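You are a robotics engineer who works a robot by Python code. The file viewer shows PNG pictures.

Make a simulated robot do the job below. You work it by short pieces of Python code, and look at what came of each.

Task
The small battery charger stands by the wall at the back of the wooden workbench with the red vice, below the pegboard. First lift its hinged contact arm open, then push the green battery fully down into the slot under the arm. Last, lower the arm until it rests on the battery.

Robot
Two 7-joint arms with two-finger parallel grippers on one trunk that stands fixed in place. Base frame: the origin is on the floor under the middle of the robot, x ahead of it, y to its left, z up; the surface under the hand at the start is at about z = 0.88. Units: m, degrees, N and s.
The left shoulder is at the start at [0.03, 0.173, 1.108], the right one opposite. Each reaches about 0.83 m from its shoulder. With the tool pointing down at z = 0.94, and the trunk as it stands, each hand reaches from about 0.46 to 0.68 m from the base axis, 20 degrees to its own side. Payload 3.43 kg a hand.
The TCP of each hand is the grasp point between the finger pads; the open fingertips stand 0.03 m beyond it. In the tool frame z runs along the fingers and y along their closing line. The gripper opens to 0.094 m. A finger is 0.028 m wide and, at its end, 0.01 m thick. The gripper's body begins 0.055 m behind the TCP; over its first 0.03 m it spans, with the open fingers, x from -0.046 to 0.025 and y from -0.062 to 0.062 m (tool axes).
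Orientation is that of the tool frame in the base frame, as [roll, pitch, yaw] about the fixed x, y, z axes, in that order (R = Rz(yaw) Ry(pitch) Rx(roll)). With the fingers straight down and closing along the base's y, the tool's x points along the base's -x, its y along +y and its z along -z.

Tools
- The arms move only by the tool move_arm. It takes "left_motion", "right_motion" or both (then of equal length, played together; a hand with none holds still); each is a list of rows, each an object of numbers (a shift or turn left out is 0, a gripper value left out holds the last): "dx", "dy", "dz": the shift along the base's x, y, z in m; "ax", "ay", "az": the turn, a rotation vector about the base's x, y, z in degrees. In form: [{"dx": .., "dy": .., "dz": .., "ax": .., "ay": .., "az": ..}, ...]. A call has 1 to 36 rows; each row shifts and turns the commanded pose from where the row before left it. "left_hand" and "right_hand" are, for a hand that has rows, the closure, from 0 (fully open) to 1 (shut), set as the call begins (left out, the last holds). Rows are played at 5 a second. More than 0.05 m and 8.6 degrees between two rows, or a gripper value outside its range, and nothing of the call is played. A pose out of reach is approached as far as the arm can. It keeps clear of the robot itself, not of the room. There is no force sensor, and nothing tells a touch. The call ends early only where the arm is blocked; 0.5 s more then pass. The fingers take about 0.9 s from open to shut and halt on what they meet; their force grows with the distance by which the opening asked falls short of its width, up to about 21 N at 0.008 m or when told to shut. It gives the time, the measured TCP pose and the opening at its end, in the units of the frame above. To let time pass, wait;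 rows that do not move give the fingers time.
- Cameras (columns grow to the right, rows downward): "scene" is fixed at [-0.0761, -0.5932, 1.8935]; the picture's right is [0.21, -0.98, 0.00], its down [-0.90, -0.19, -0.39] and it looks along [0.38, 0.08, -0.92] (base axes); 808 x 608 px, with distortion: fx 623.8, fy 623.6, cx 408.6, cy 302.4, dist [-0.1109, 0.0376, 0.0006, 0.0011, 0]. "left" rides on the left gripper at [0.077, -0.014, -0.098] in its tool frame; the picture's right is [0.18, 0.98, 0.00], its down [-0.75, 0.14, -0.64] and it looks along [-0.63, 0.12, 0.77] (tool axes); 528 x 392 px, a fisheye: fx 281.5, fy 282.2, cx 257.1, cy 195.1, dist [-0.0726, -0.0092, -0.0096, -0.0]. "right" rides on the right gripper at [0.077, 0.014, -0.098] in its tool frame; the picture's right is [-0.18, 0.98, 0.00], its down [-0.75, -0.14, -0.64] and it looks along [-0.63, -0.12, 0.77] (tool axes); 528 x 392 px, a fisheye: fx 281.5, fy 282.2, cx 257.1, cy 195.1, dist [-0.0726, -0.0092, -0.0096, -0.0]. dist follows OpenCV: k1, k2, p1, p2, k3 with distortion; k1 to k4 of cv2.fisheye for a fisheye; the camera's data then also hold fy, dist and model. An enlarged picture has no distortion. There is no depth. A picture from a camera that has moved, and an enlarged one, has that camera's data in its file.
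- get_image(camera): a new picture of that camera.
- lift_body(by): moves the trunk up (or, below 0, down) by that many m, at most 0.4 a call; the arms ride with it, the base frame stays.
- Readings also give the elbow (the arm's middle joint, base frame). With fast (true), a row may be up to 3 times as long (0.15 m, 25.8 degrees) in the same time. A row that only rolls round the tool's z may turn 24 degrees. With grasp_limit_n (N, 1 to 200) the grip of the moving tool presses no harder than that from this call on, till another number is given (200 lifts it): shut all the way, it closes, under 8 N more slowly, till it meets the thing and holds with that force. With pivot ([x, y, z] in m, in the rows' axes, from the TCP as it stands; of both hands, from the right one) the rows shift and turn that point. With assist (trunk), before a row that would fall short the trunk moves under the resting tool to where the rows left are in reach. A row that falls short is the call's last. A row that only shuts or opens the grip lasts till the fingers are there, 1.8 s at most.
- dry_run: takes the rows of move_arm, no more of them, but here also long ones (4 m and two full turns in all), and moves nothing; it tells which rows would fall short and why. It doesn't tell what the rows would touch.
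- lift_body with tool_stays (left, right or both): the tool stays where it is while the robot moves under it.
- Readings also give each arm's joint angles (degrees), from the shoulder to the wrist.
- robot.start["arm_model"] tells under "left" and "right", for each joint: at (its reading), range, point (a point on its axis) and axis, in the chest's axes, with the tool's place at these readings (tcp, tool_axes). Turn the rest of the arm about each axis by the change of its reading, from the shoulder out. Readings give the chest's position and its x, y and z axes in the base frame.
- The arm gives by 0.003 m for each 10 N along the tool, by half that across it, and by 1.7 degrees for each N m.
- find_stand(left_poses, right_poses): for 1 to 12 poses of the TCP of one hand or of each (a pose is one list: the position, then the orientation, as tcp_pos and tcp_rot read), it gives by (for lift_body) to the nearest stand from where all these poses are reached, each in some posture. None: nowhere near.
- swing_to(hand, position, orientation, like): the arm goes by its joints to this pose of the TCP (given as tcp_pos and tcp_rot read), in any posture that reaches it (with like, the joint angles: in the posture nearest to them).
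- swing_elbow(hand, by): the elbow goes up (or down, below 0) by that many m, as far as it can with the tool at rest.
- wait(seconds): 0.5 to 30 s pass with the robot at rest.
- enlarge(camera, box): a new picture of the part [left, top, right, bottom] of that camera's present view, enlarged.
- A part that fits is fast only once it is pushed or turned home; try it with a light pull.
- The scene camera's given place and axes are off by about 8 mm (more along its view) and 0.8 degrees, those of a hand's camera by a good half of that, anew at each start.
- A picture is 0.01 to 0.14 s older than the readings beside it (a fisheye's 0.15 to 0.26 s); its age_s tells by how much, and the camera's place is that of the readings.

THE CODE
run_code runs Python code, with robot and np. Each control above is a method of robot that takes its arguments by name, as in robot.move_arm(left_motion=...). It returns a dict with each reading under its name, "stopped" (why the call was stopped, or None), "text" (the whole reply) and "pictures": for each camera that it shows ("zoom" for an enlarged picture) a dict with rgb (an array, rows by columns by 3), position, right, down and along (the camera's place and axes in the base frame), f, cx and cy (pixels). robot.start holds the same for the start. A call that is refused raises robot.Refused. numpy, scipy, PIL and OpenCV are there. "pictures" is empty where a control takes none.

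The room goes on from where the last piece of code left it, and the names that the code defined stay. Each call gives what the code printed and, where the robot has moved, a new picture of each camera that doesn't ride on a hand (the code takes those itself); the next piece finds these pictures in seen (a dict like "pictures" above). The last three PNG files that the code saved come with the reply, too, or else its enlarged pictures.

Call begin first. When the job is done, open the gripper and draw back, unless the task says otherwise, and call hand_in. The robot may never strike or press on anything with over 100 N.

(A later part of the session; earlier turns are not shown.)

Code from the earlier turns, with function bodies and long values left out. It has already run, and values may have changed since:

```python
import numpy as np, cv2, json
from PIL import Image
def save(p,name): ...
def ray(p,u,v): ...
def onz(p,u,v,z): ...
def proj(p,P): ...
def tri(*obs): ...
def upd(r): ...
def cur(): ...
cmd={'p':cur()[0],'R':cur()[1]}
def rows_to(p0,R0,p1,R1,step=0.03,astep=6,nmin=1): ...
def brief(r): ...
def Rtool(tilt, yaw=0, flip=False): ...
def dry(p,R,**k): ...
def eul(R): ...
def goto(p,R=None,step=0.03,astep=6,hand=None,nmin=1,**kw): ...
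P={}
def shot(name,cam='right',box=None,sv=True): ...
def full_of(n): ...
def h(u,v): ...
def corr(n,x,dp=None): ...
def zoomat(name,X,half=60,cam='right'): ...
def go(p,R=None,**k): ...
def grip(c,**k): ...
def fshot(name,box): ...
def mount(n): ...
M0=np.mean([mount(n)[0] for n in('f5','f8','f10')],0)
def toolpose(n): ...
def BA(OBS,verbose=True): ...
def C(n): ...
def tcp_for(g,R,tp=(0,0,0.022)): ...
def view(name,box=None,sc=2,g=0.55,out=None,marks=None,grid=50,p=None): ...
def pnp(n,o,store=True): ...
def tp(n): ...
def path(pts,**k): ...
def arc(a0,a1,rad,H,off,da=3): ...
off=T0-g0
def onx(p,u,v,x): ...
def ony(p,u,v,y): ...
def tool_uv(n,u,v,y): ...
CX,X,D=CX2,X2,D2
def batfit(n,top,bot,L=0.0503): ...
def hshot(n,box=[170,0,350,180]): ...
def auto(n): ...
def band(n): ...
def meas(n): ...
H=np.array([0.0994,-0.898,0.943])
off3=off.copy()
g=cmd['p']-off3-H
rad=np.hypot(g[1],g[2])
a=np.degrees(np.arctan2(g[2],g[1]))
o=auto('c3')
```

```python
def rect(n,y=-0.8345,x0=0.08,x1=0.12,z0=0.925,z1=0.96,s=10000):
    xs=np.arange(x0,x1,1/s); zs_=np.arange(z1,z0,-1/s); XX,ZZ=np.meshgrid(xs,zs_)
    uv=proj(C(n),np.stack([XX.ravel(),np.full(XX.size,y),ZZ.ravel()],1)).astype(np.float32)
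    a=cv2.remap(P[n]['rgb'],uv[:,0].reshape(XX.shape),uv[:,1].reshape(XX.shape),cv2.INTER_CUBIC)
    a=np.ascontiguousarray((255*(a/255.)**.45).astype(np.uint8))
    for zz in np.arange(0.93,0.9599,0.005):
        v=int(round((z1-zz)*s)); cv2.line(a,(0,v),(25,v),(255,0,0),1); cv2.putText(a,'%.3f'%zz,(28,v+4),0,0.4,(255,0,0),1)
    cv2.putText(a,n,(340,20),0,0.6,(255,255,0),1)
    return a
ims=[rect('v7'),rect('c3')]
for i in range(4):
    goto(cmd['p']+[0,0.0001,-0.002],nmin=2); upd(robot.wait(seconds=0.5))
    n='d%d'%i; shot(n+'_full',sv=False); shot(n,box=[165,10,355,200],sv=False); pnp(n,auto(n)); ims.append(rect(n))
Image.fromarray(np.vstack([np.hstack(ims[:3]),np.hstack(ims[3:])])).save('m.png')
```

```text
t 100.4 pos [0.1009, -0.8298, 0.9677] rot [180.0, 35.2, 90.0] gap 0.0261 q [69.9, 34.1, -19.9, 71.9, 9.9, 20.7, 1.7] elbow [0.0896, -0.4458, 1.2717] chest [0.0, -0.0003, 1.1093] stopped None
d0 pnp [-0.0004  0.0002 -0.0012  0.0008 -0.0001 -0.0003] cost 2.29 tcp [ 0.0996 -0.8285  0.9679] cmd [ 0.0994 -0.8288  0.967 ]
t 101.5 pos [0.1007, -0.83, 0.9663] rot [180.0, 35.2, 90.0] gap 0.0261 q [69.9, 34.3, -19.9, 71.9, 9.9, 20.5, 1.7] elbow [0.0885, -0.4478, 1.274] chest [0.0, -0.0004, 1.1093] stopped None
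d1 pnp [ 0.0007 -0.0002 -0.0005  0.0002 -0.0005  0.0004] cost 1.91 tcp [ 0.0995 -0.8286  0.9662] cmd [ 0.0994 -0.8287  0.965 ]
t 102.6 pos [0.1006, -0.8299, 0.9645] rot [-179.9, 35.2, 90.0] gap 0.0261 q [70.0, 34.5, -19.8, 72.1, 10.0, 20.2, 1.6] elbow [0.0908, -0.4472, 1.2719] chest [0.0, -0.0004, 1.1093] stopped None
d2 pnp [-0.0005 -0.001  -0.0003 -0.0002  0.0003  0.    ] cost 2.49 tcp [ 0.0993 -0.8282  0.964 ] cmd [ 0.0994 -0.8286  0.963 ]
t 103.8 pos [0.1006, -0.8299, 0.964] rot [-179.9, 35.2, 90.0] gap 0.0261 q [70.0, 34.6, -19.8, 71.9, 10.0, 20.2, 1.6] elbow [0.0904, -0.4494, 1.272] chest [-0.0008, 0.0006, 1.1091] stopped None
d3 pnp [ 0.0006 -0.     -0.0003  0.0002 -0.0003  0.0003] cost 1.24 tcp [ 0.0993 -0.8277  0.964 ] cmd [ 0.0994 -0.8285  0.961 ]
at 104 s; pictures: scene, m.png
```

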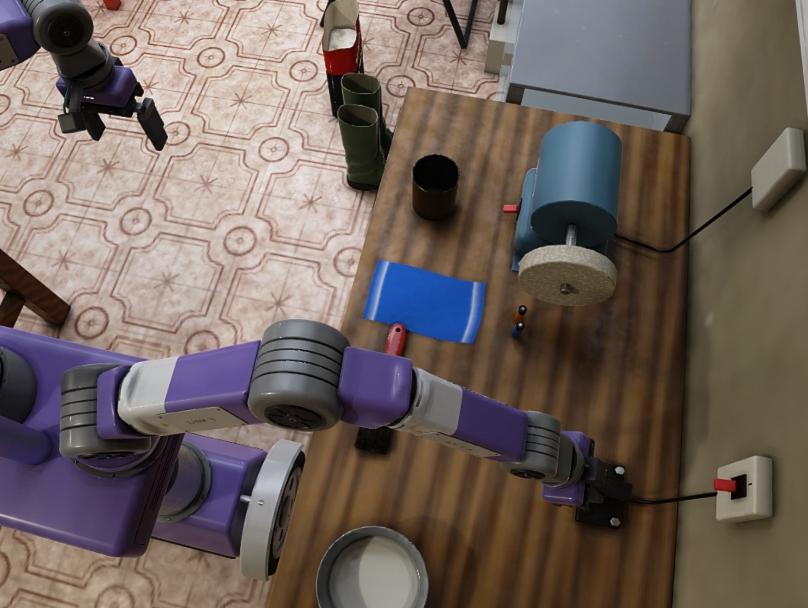

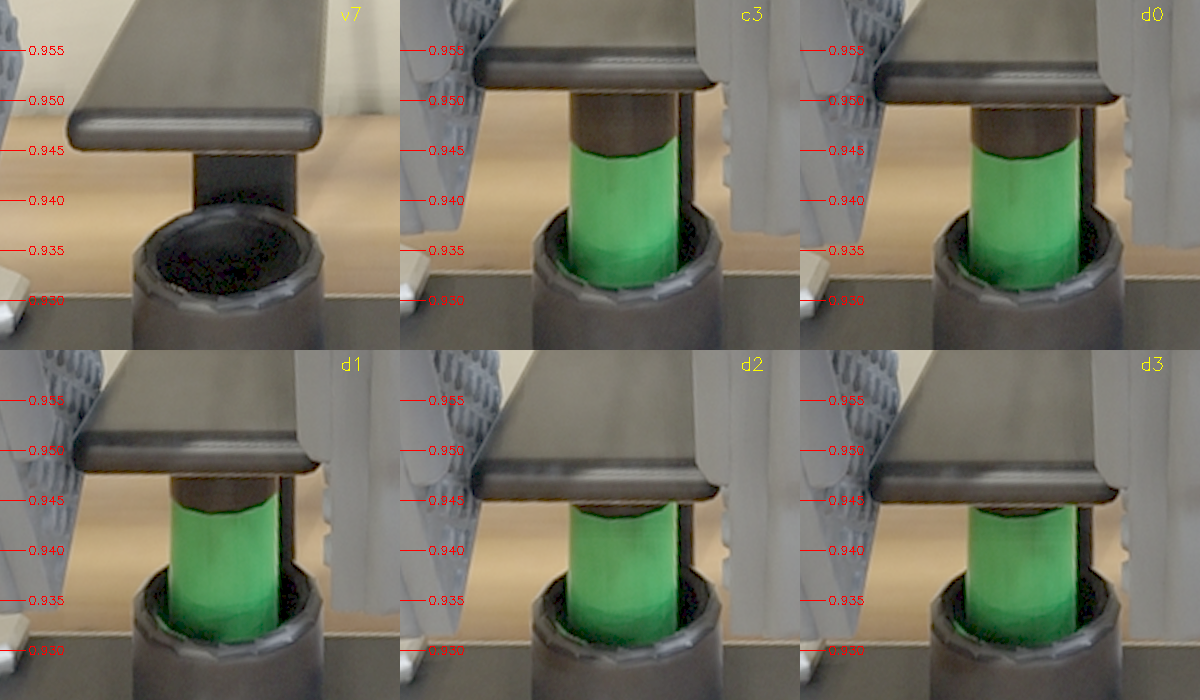

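```python
grip(0.5)
goto(cmd['p']+[0,0.03,0.03],step=0.008)
upd(robot.wait(seconds=0.5)); n='e0'; shot(n+'_full',sv=False); shot(n,box=[165,10,355,200],sv=False); pnp(n,auto(n))
Image.fromarray(np.hstack([rect('v6'),rect('d3'),rect('e0')])).save('m.png')
# low side view candidates
for pos,t,yw in [([0.045,-0.80,0.95],45,50),([0.03,-0.81,0.95],45,60),([0.15,-0.79,0.95],45,-40),([0.10,-0.78,0.945],50,0)]:
    R=Rtool(t,yw); print(pos,t,yw,'cam',np.array(pos)+R.apply(M0),'tips',np.array(pos)+R.apply([[.014,.035,.03],[.014,-.035,.03]]).ravel().reshape(2,3)); dry(pos,R)
```

```text
t 105.7 pos [0.1019, -0.8307, 0.9607] rot [180.0, 35.0, 89.9] gap 0.0469 q [70.2, 34.9, -19.6, 71.7, 10.2, 20.3, 1.6] elbow [0.0914, -0.4476, 1.2695] chest [-0.0008, -0.0002, 1.1095] stopped None
t 107.3 pos [0.1, -0.8003, 0.9908] rot [179.9, 35.1, 89.9] gap 0.0469 q [66.0, 27.1, -22.3, 81.4, 8.2, 18.4, 2.7] elbow [0.0897, -0.4241, 1.3064] chest [-0.0008, -0.0, 1.1095] stopped None
e0 pnp [-0.0002 -0.0004 -0.0008  0.0004  0.     -0.0001] cost 2.15 tcp [ 0.1002 -0.7986  0.9909] cmd [ 0.0994 -0.7985  0.991 ]
[0.045, -0.8, 0.95] 45 50 cam [-0.0397 -0.7096  0.9649] tips [[ 0.0762 -0.7805  0.9189]
 [ 0.0312 -0.8341  0.9189]]
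every row is in reach
[0.03, -0.81, 0.95] 45 60 cam [-0.0691 -0.7357  0.9649] tips [[ 0.0573 -0.7853  0.9189]
 [ 0.0223 -0.846   0.9189]]
every row is in reach
[0.15, -0.79, 0.95] 45 -40 cam [ 0.2404 -0.7053  0.9649] tips [[ 0.1695 -0.8212  0.9189]
 [ 0.1159 -0.7762  0.9189]]
every row is in reach
[0.1, -0.78, 0.945] 50 0 cam [ 0.1148 -0.6562  0.9492] tips [[ 0.135 -0.794  0.915]
 [ 0.065 -0.794  0.915]]
every row is in reach
at 108 s; pictures: scene, m.png
```

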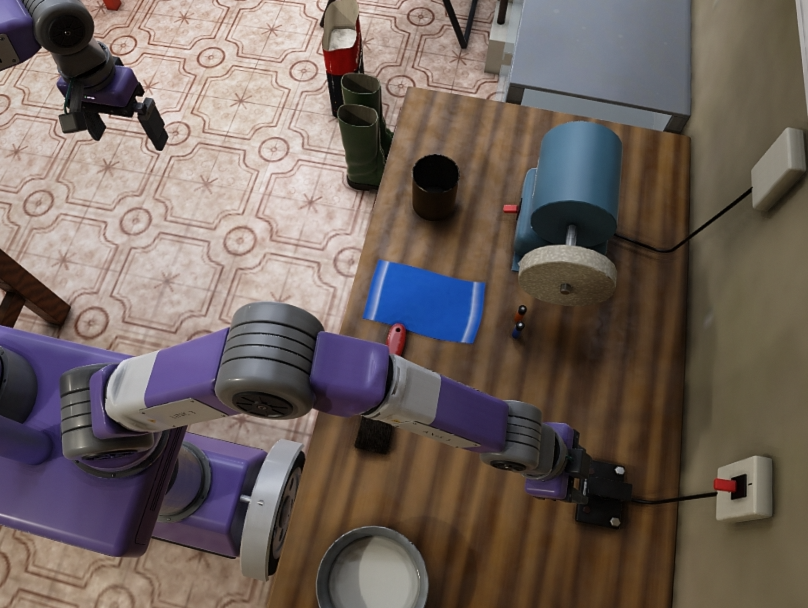

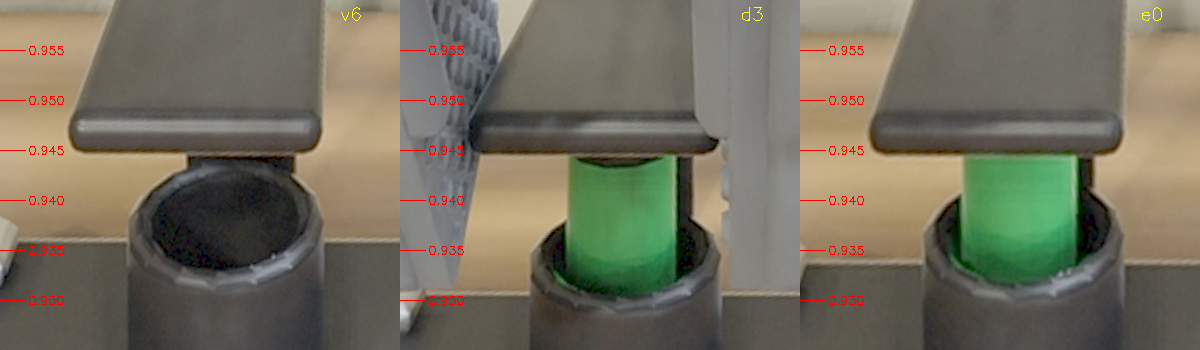

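```python
goto([0.0994,-0.775,0.985],Rtool(35),step=0.015)
goto([0.0994,-0.775,0.965],Rtool(50),step=0.01,astep=3)
goto([0.0994,-0.780,0.938],Rtool(50),step=0.007)
upd(robot.wait(seconds=0.6))
zoomat('e1',[0.0994,-0.869,0.93],45); print(C('e1')['position'])
view('e1',g=0.5)
```

```text
t 108.5 pos [0.0995, -0.7745, 0.9859] rot [179.9, 35.0, 89.9] gap 0.0469 q [63.6, 24.0, -23.7, 89.1, 7.2, 13.9, 3.4] elbow [0.0894, -0.411, 1.3204] chest [-0.0007, -0.0001, 1.1095] stopped None
t 109.8 pos [0.0997, -0.777, 0.9641] rot [179.8, 49.7, 89.8] gap 0.0469 q [61.8, 25.9, -24.6, 100.1, 7.9, -13.1, 4.3] elbow [0.0989, -0.416, 1.3156] chest [-0.0009, -0.0002, 1.1095] stopped None
t 111.0 pos [0.0982, -0.781, 0.9357] rot [179.7, 50.1, 89.8] gap 0.0469 q [64.7, 29.8, -22.0, 98.8, 6.5, -16.3, 6.0] elbow [0.0963, -0.4309, 1.2945] chest [-0.0008, -0.0001, 1.1095] stopped None
[ 0.1128 -0.6692  0.9449]
at 112 s; pictures: scene, e1.png, e1_v.png
```

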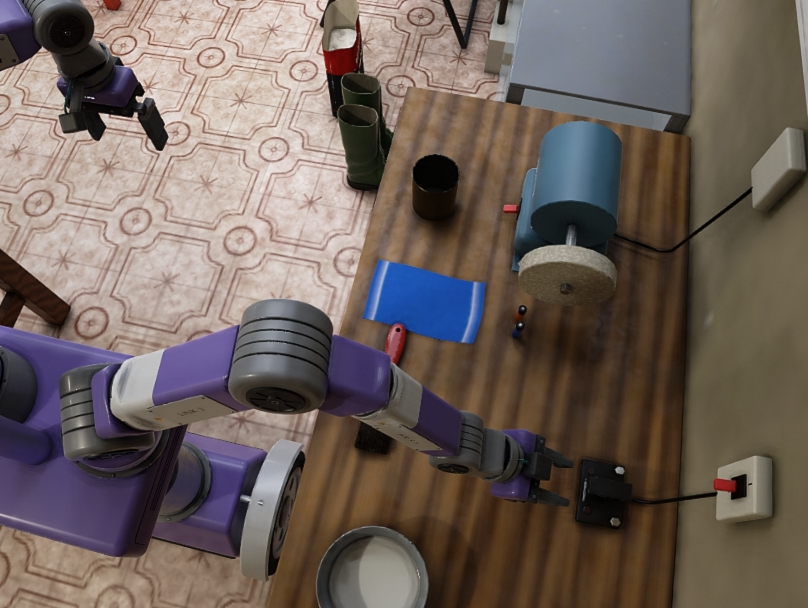

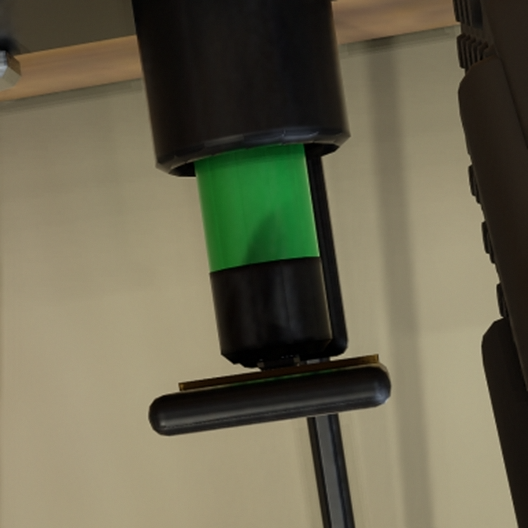

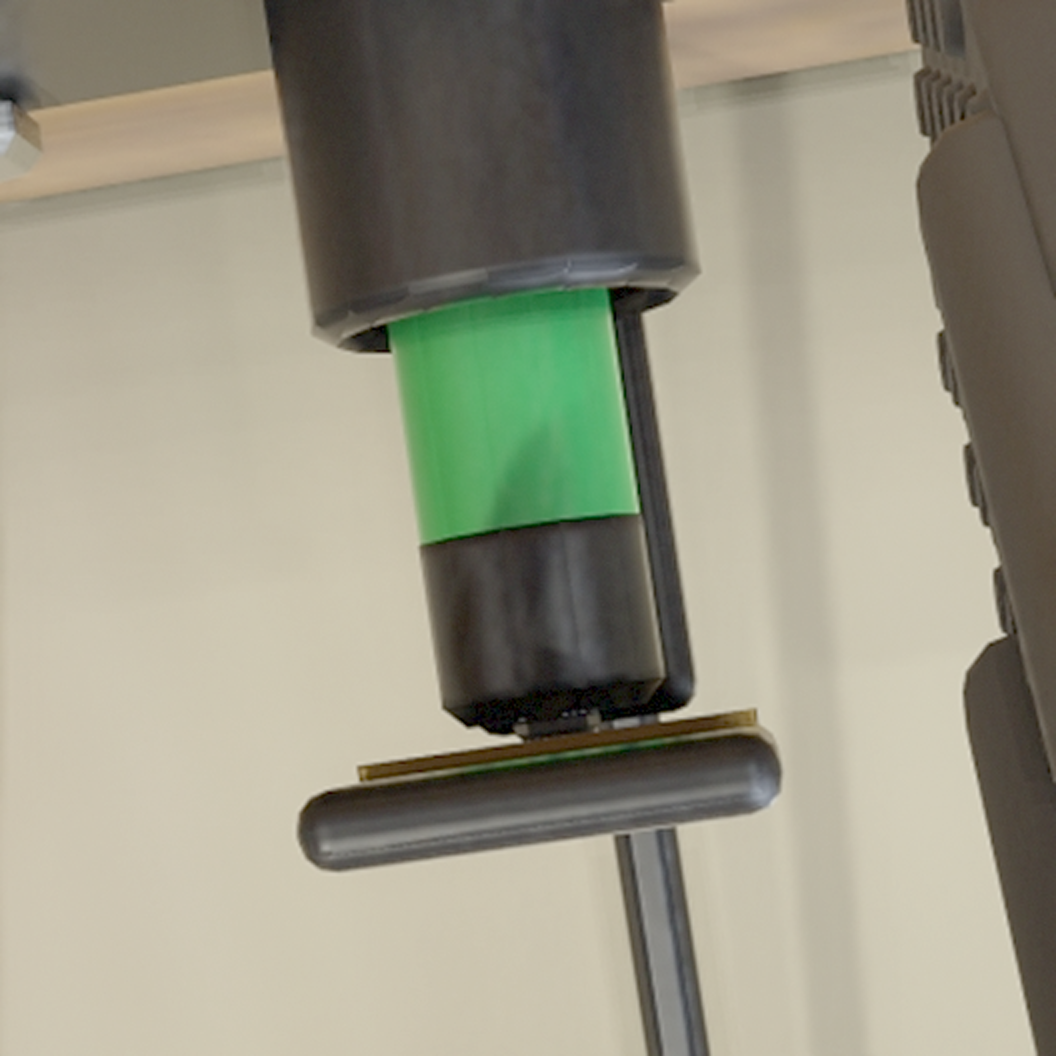

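```python
goto([0.0994,-0.765,1.0],Rtool(50),step=0.015)
goto([0.10,-0.70,1.10],Rtool(10),step=0.02,astep=4,hand=0.0)
goto([0.25,-0.56,1.19],Rtool(0,30),step=0.025,astep=4)
upd(robot.wait(seconds=2))
shot('send',cam='scene',box=[540,420,680,560])
```

```text
t 113.1 pos [0.0991, -0.7671, 0.998] rot [179.7, 50.1, 89.8] gap 0.0469 q [57.2, 20.6, -28.7, 102.9, 9.7, -10.8, 1.7] elbow [0.0931, -0.3953, 1.3397] chest [-0.0008, -0.0001, 1.1095] stopped None
t 115.6 pos [0.1016, -0.7006, 1.0996] rot [179.9, 10.1, 90.1] gap 0.094 q [48.8, 15.9, -41.2, 75.8, 9.7, 62.1, 1.5] elbow [0.0874, -0.373, 1.361] chest [-0.0008, -0.0001, 1.1095] stopped None
t 117.9 pos [0.2528, -0.5617, 1.192] rot [179.8, 0.0, 119.9] gap 0.094 q [24.2, 4.8, -29.0, 76.2, -9.5, 83.6, 7.0] elbow [0.0768, -0.3203, 1.3938] chest [-0.001, -0.0, 1.1095] stopped None
at 120 s; pictures: scene, send.png
```

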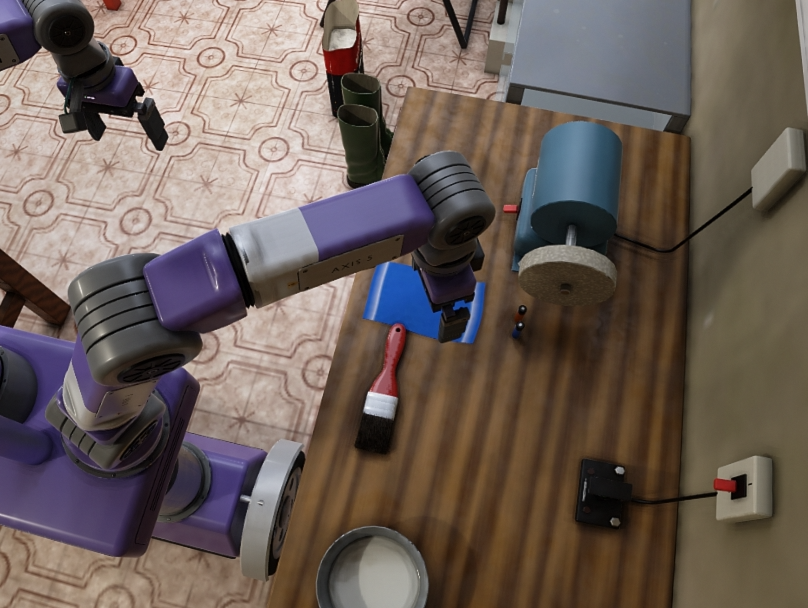

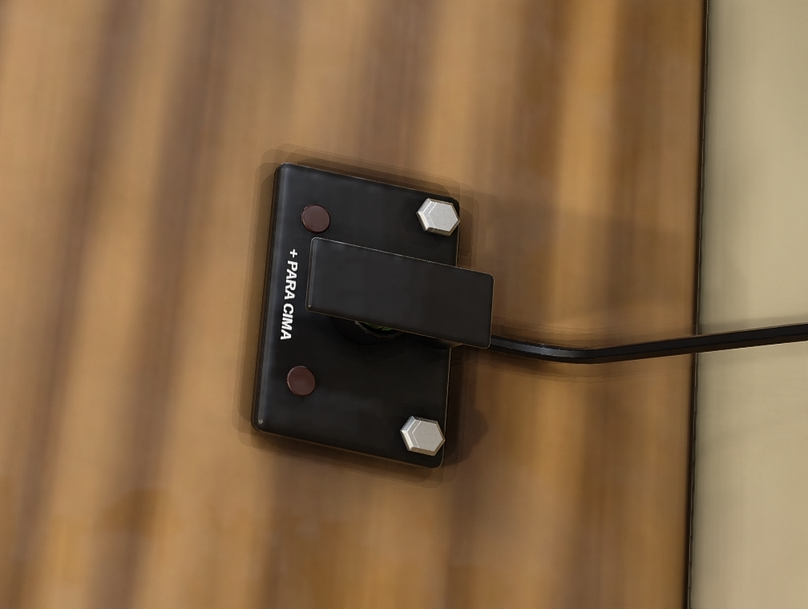

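Request:
hand_in()

```text
Handed in.
```

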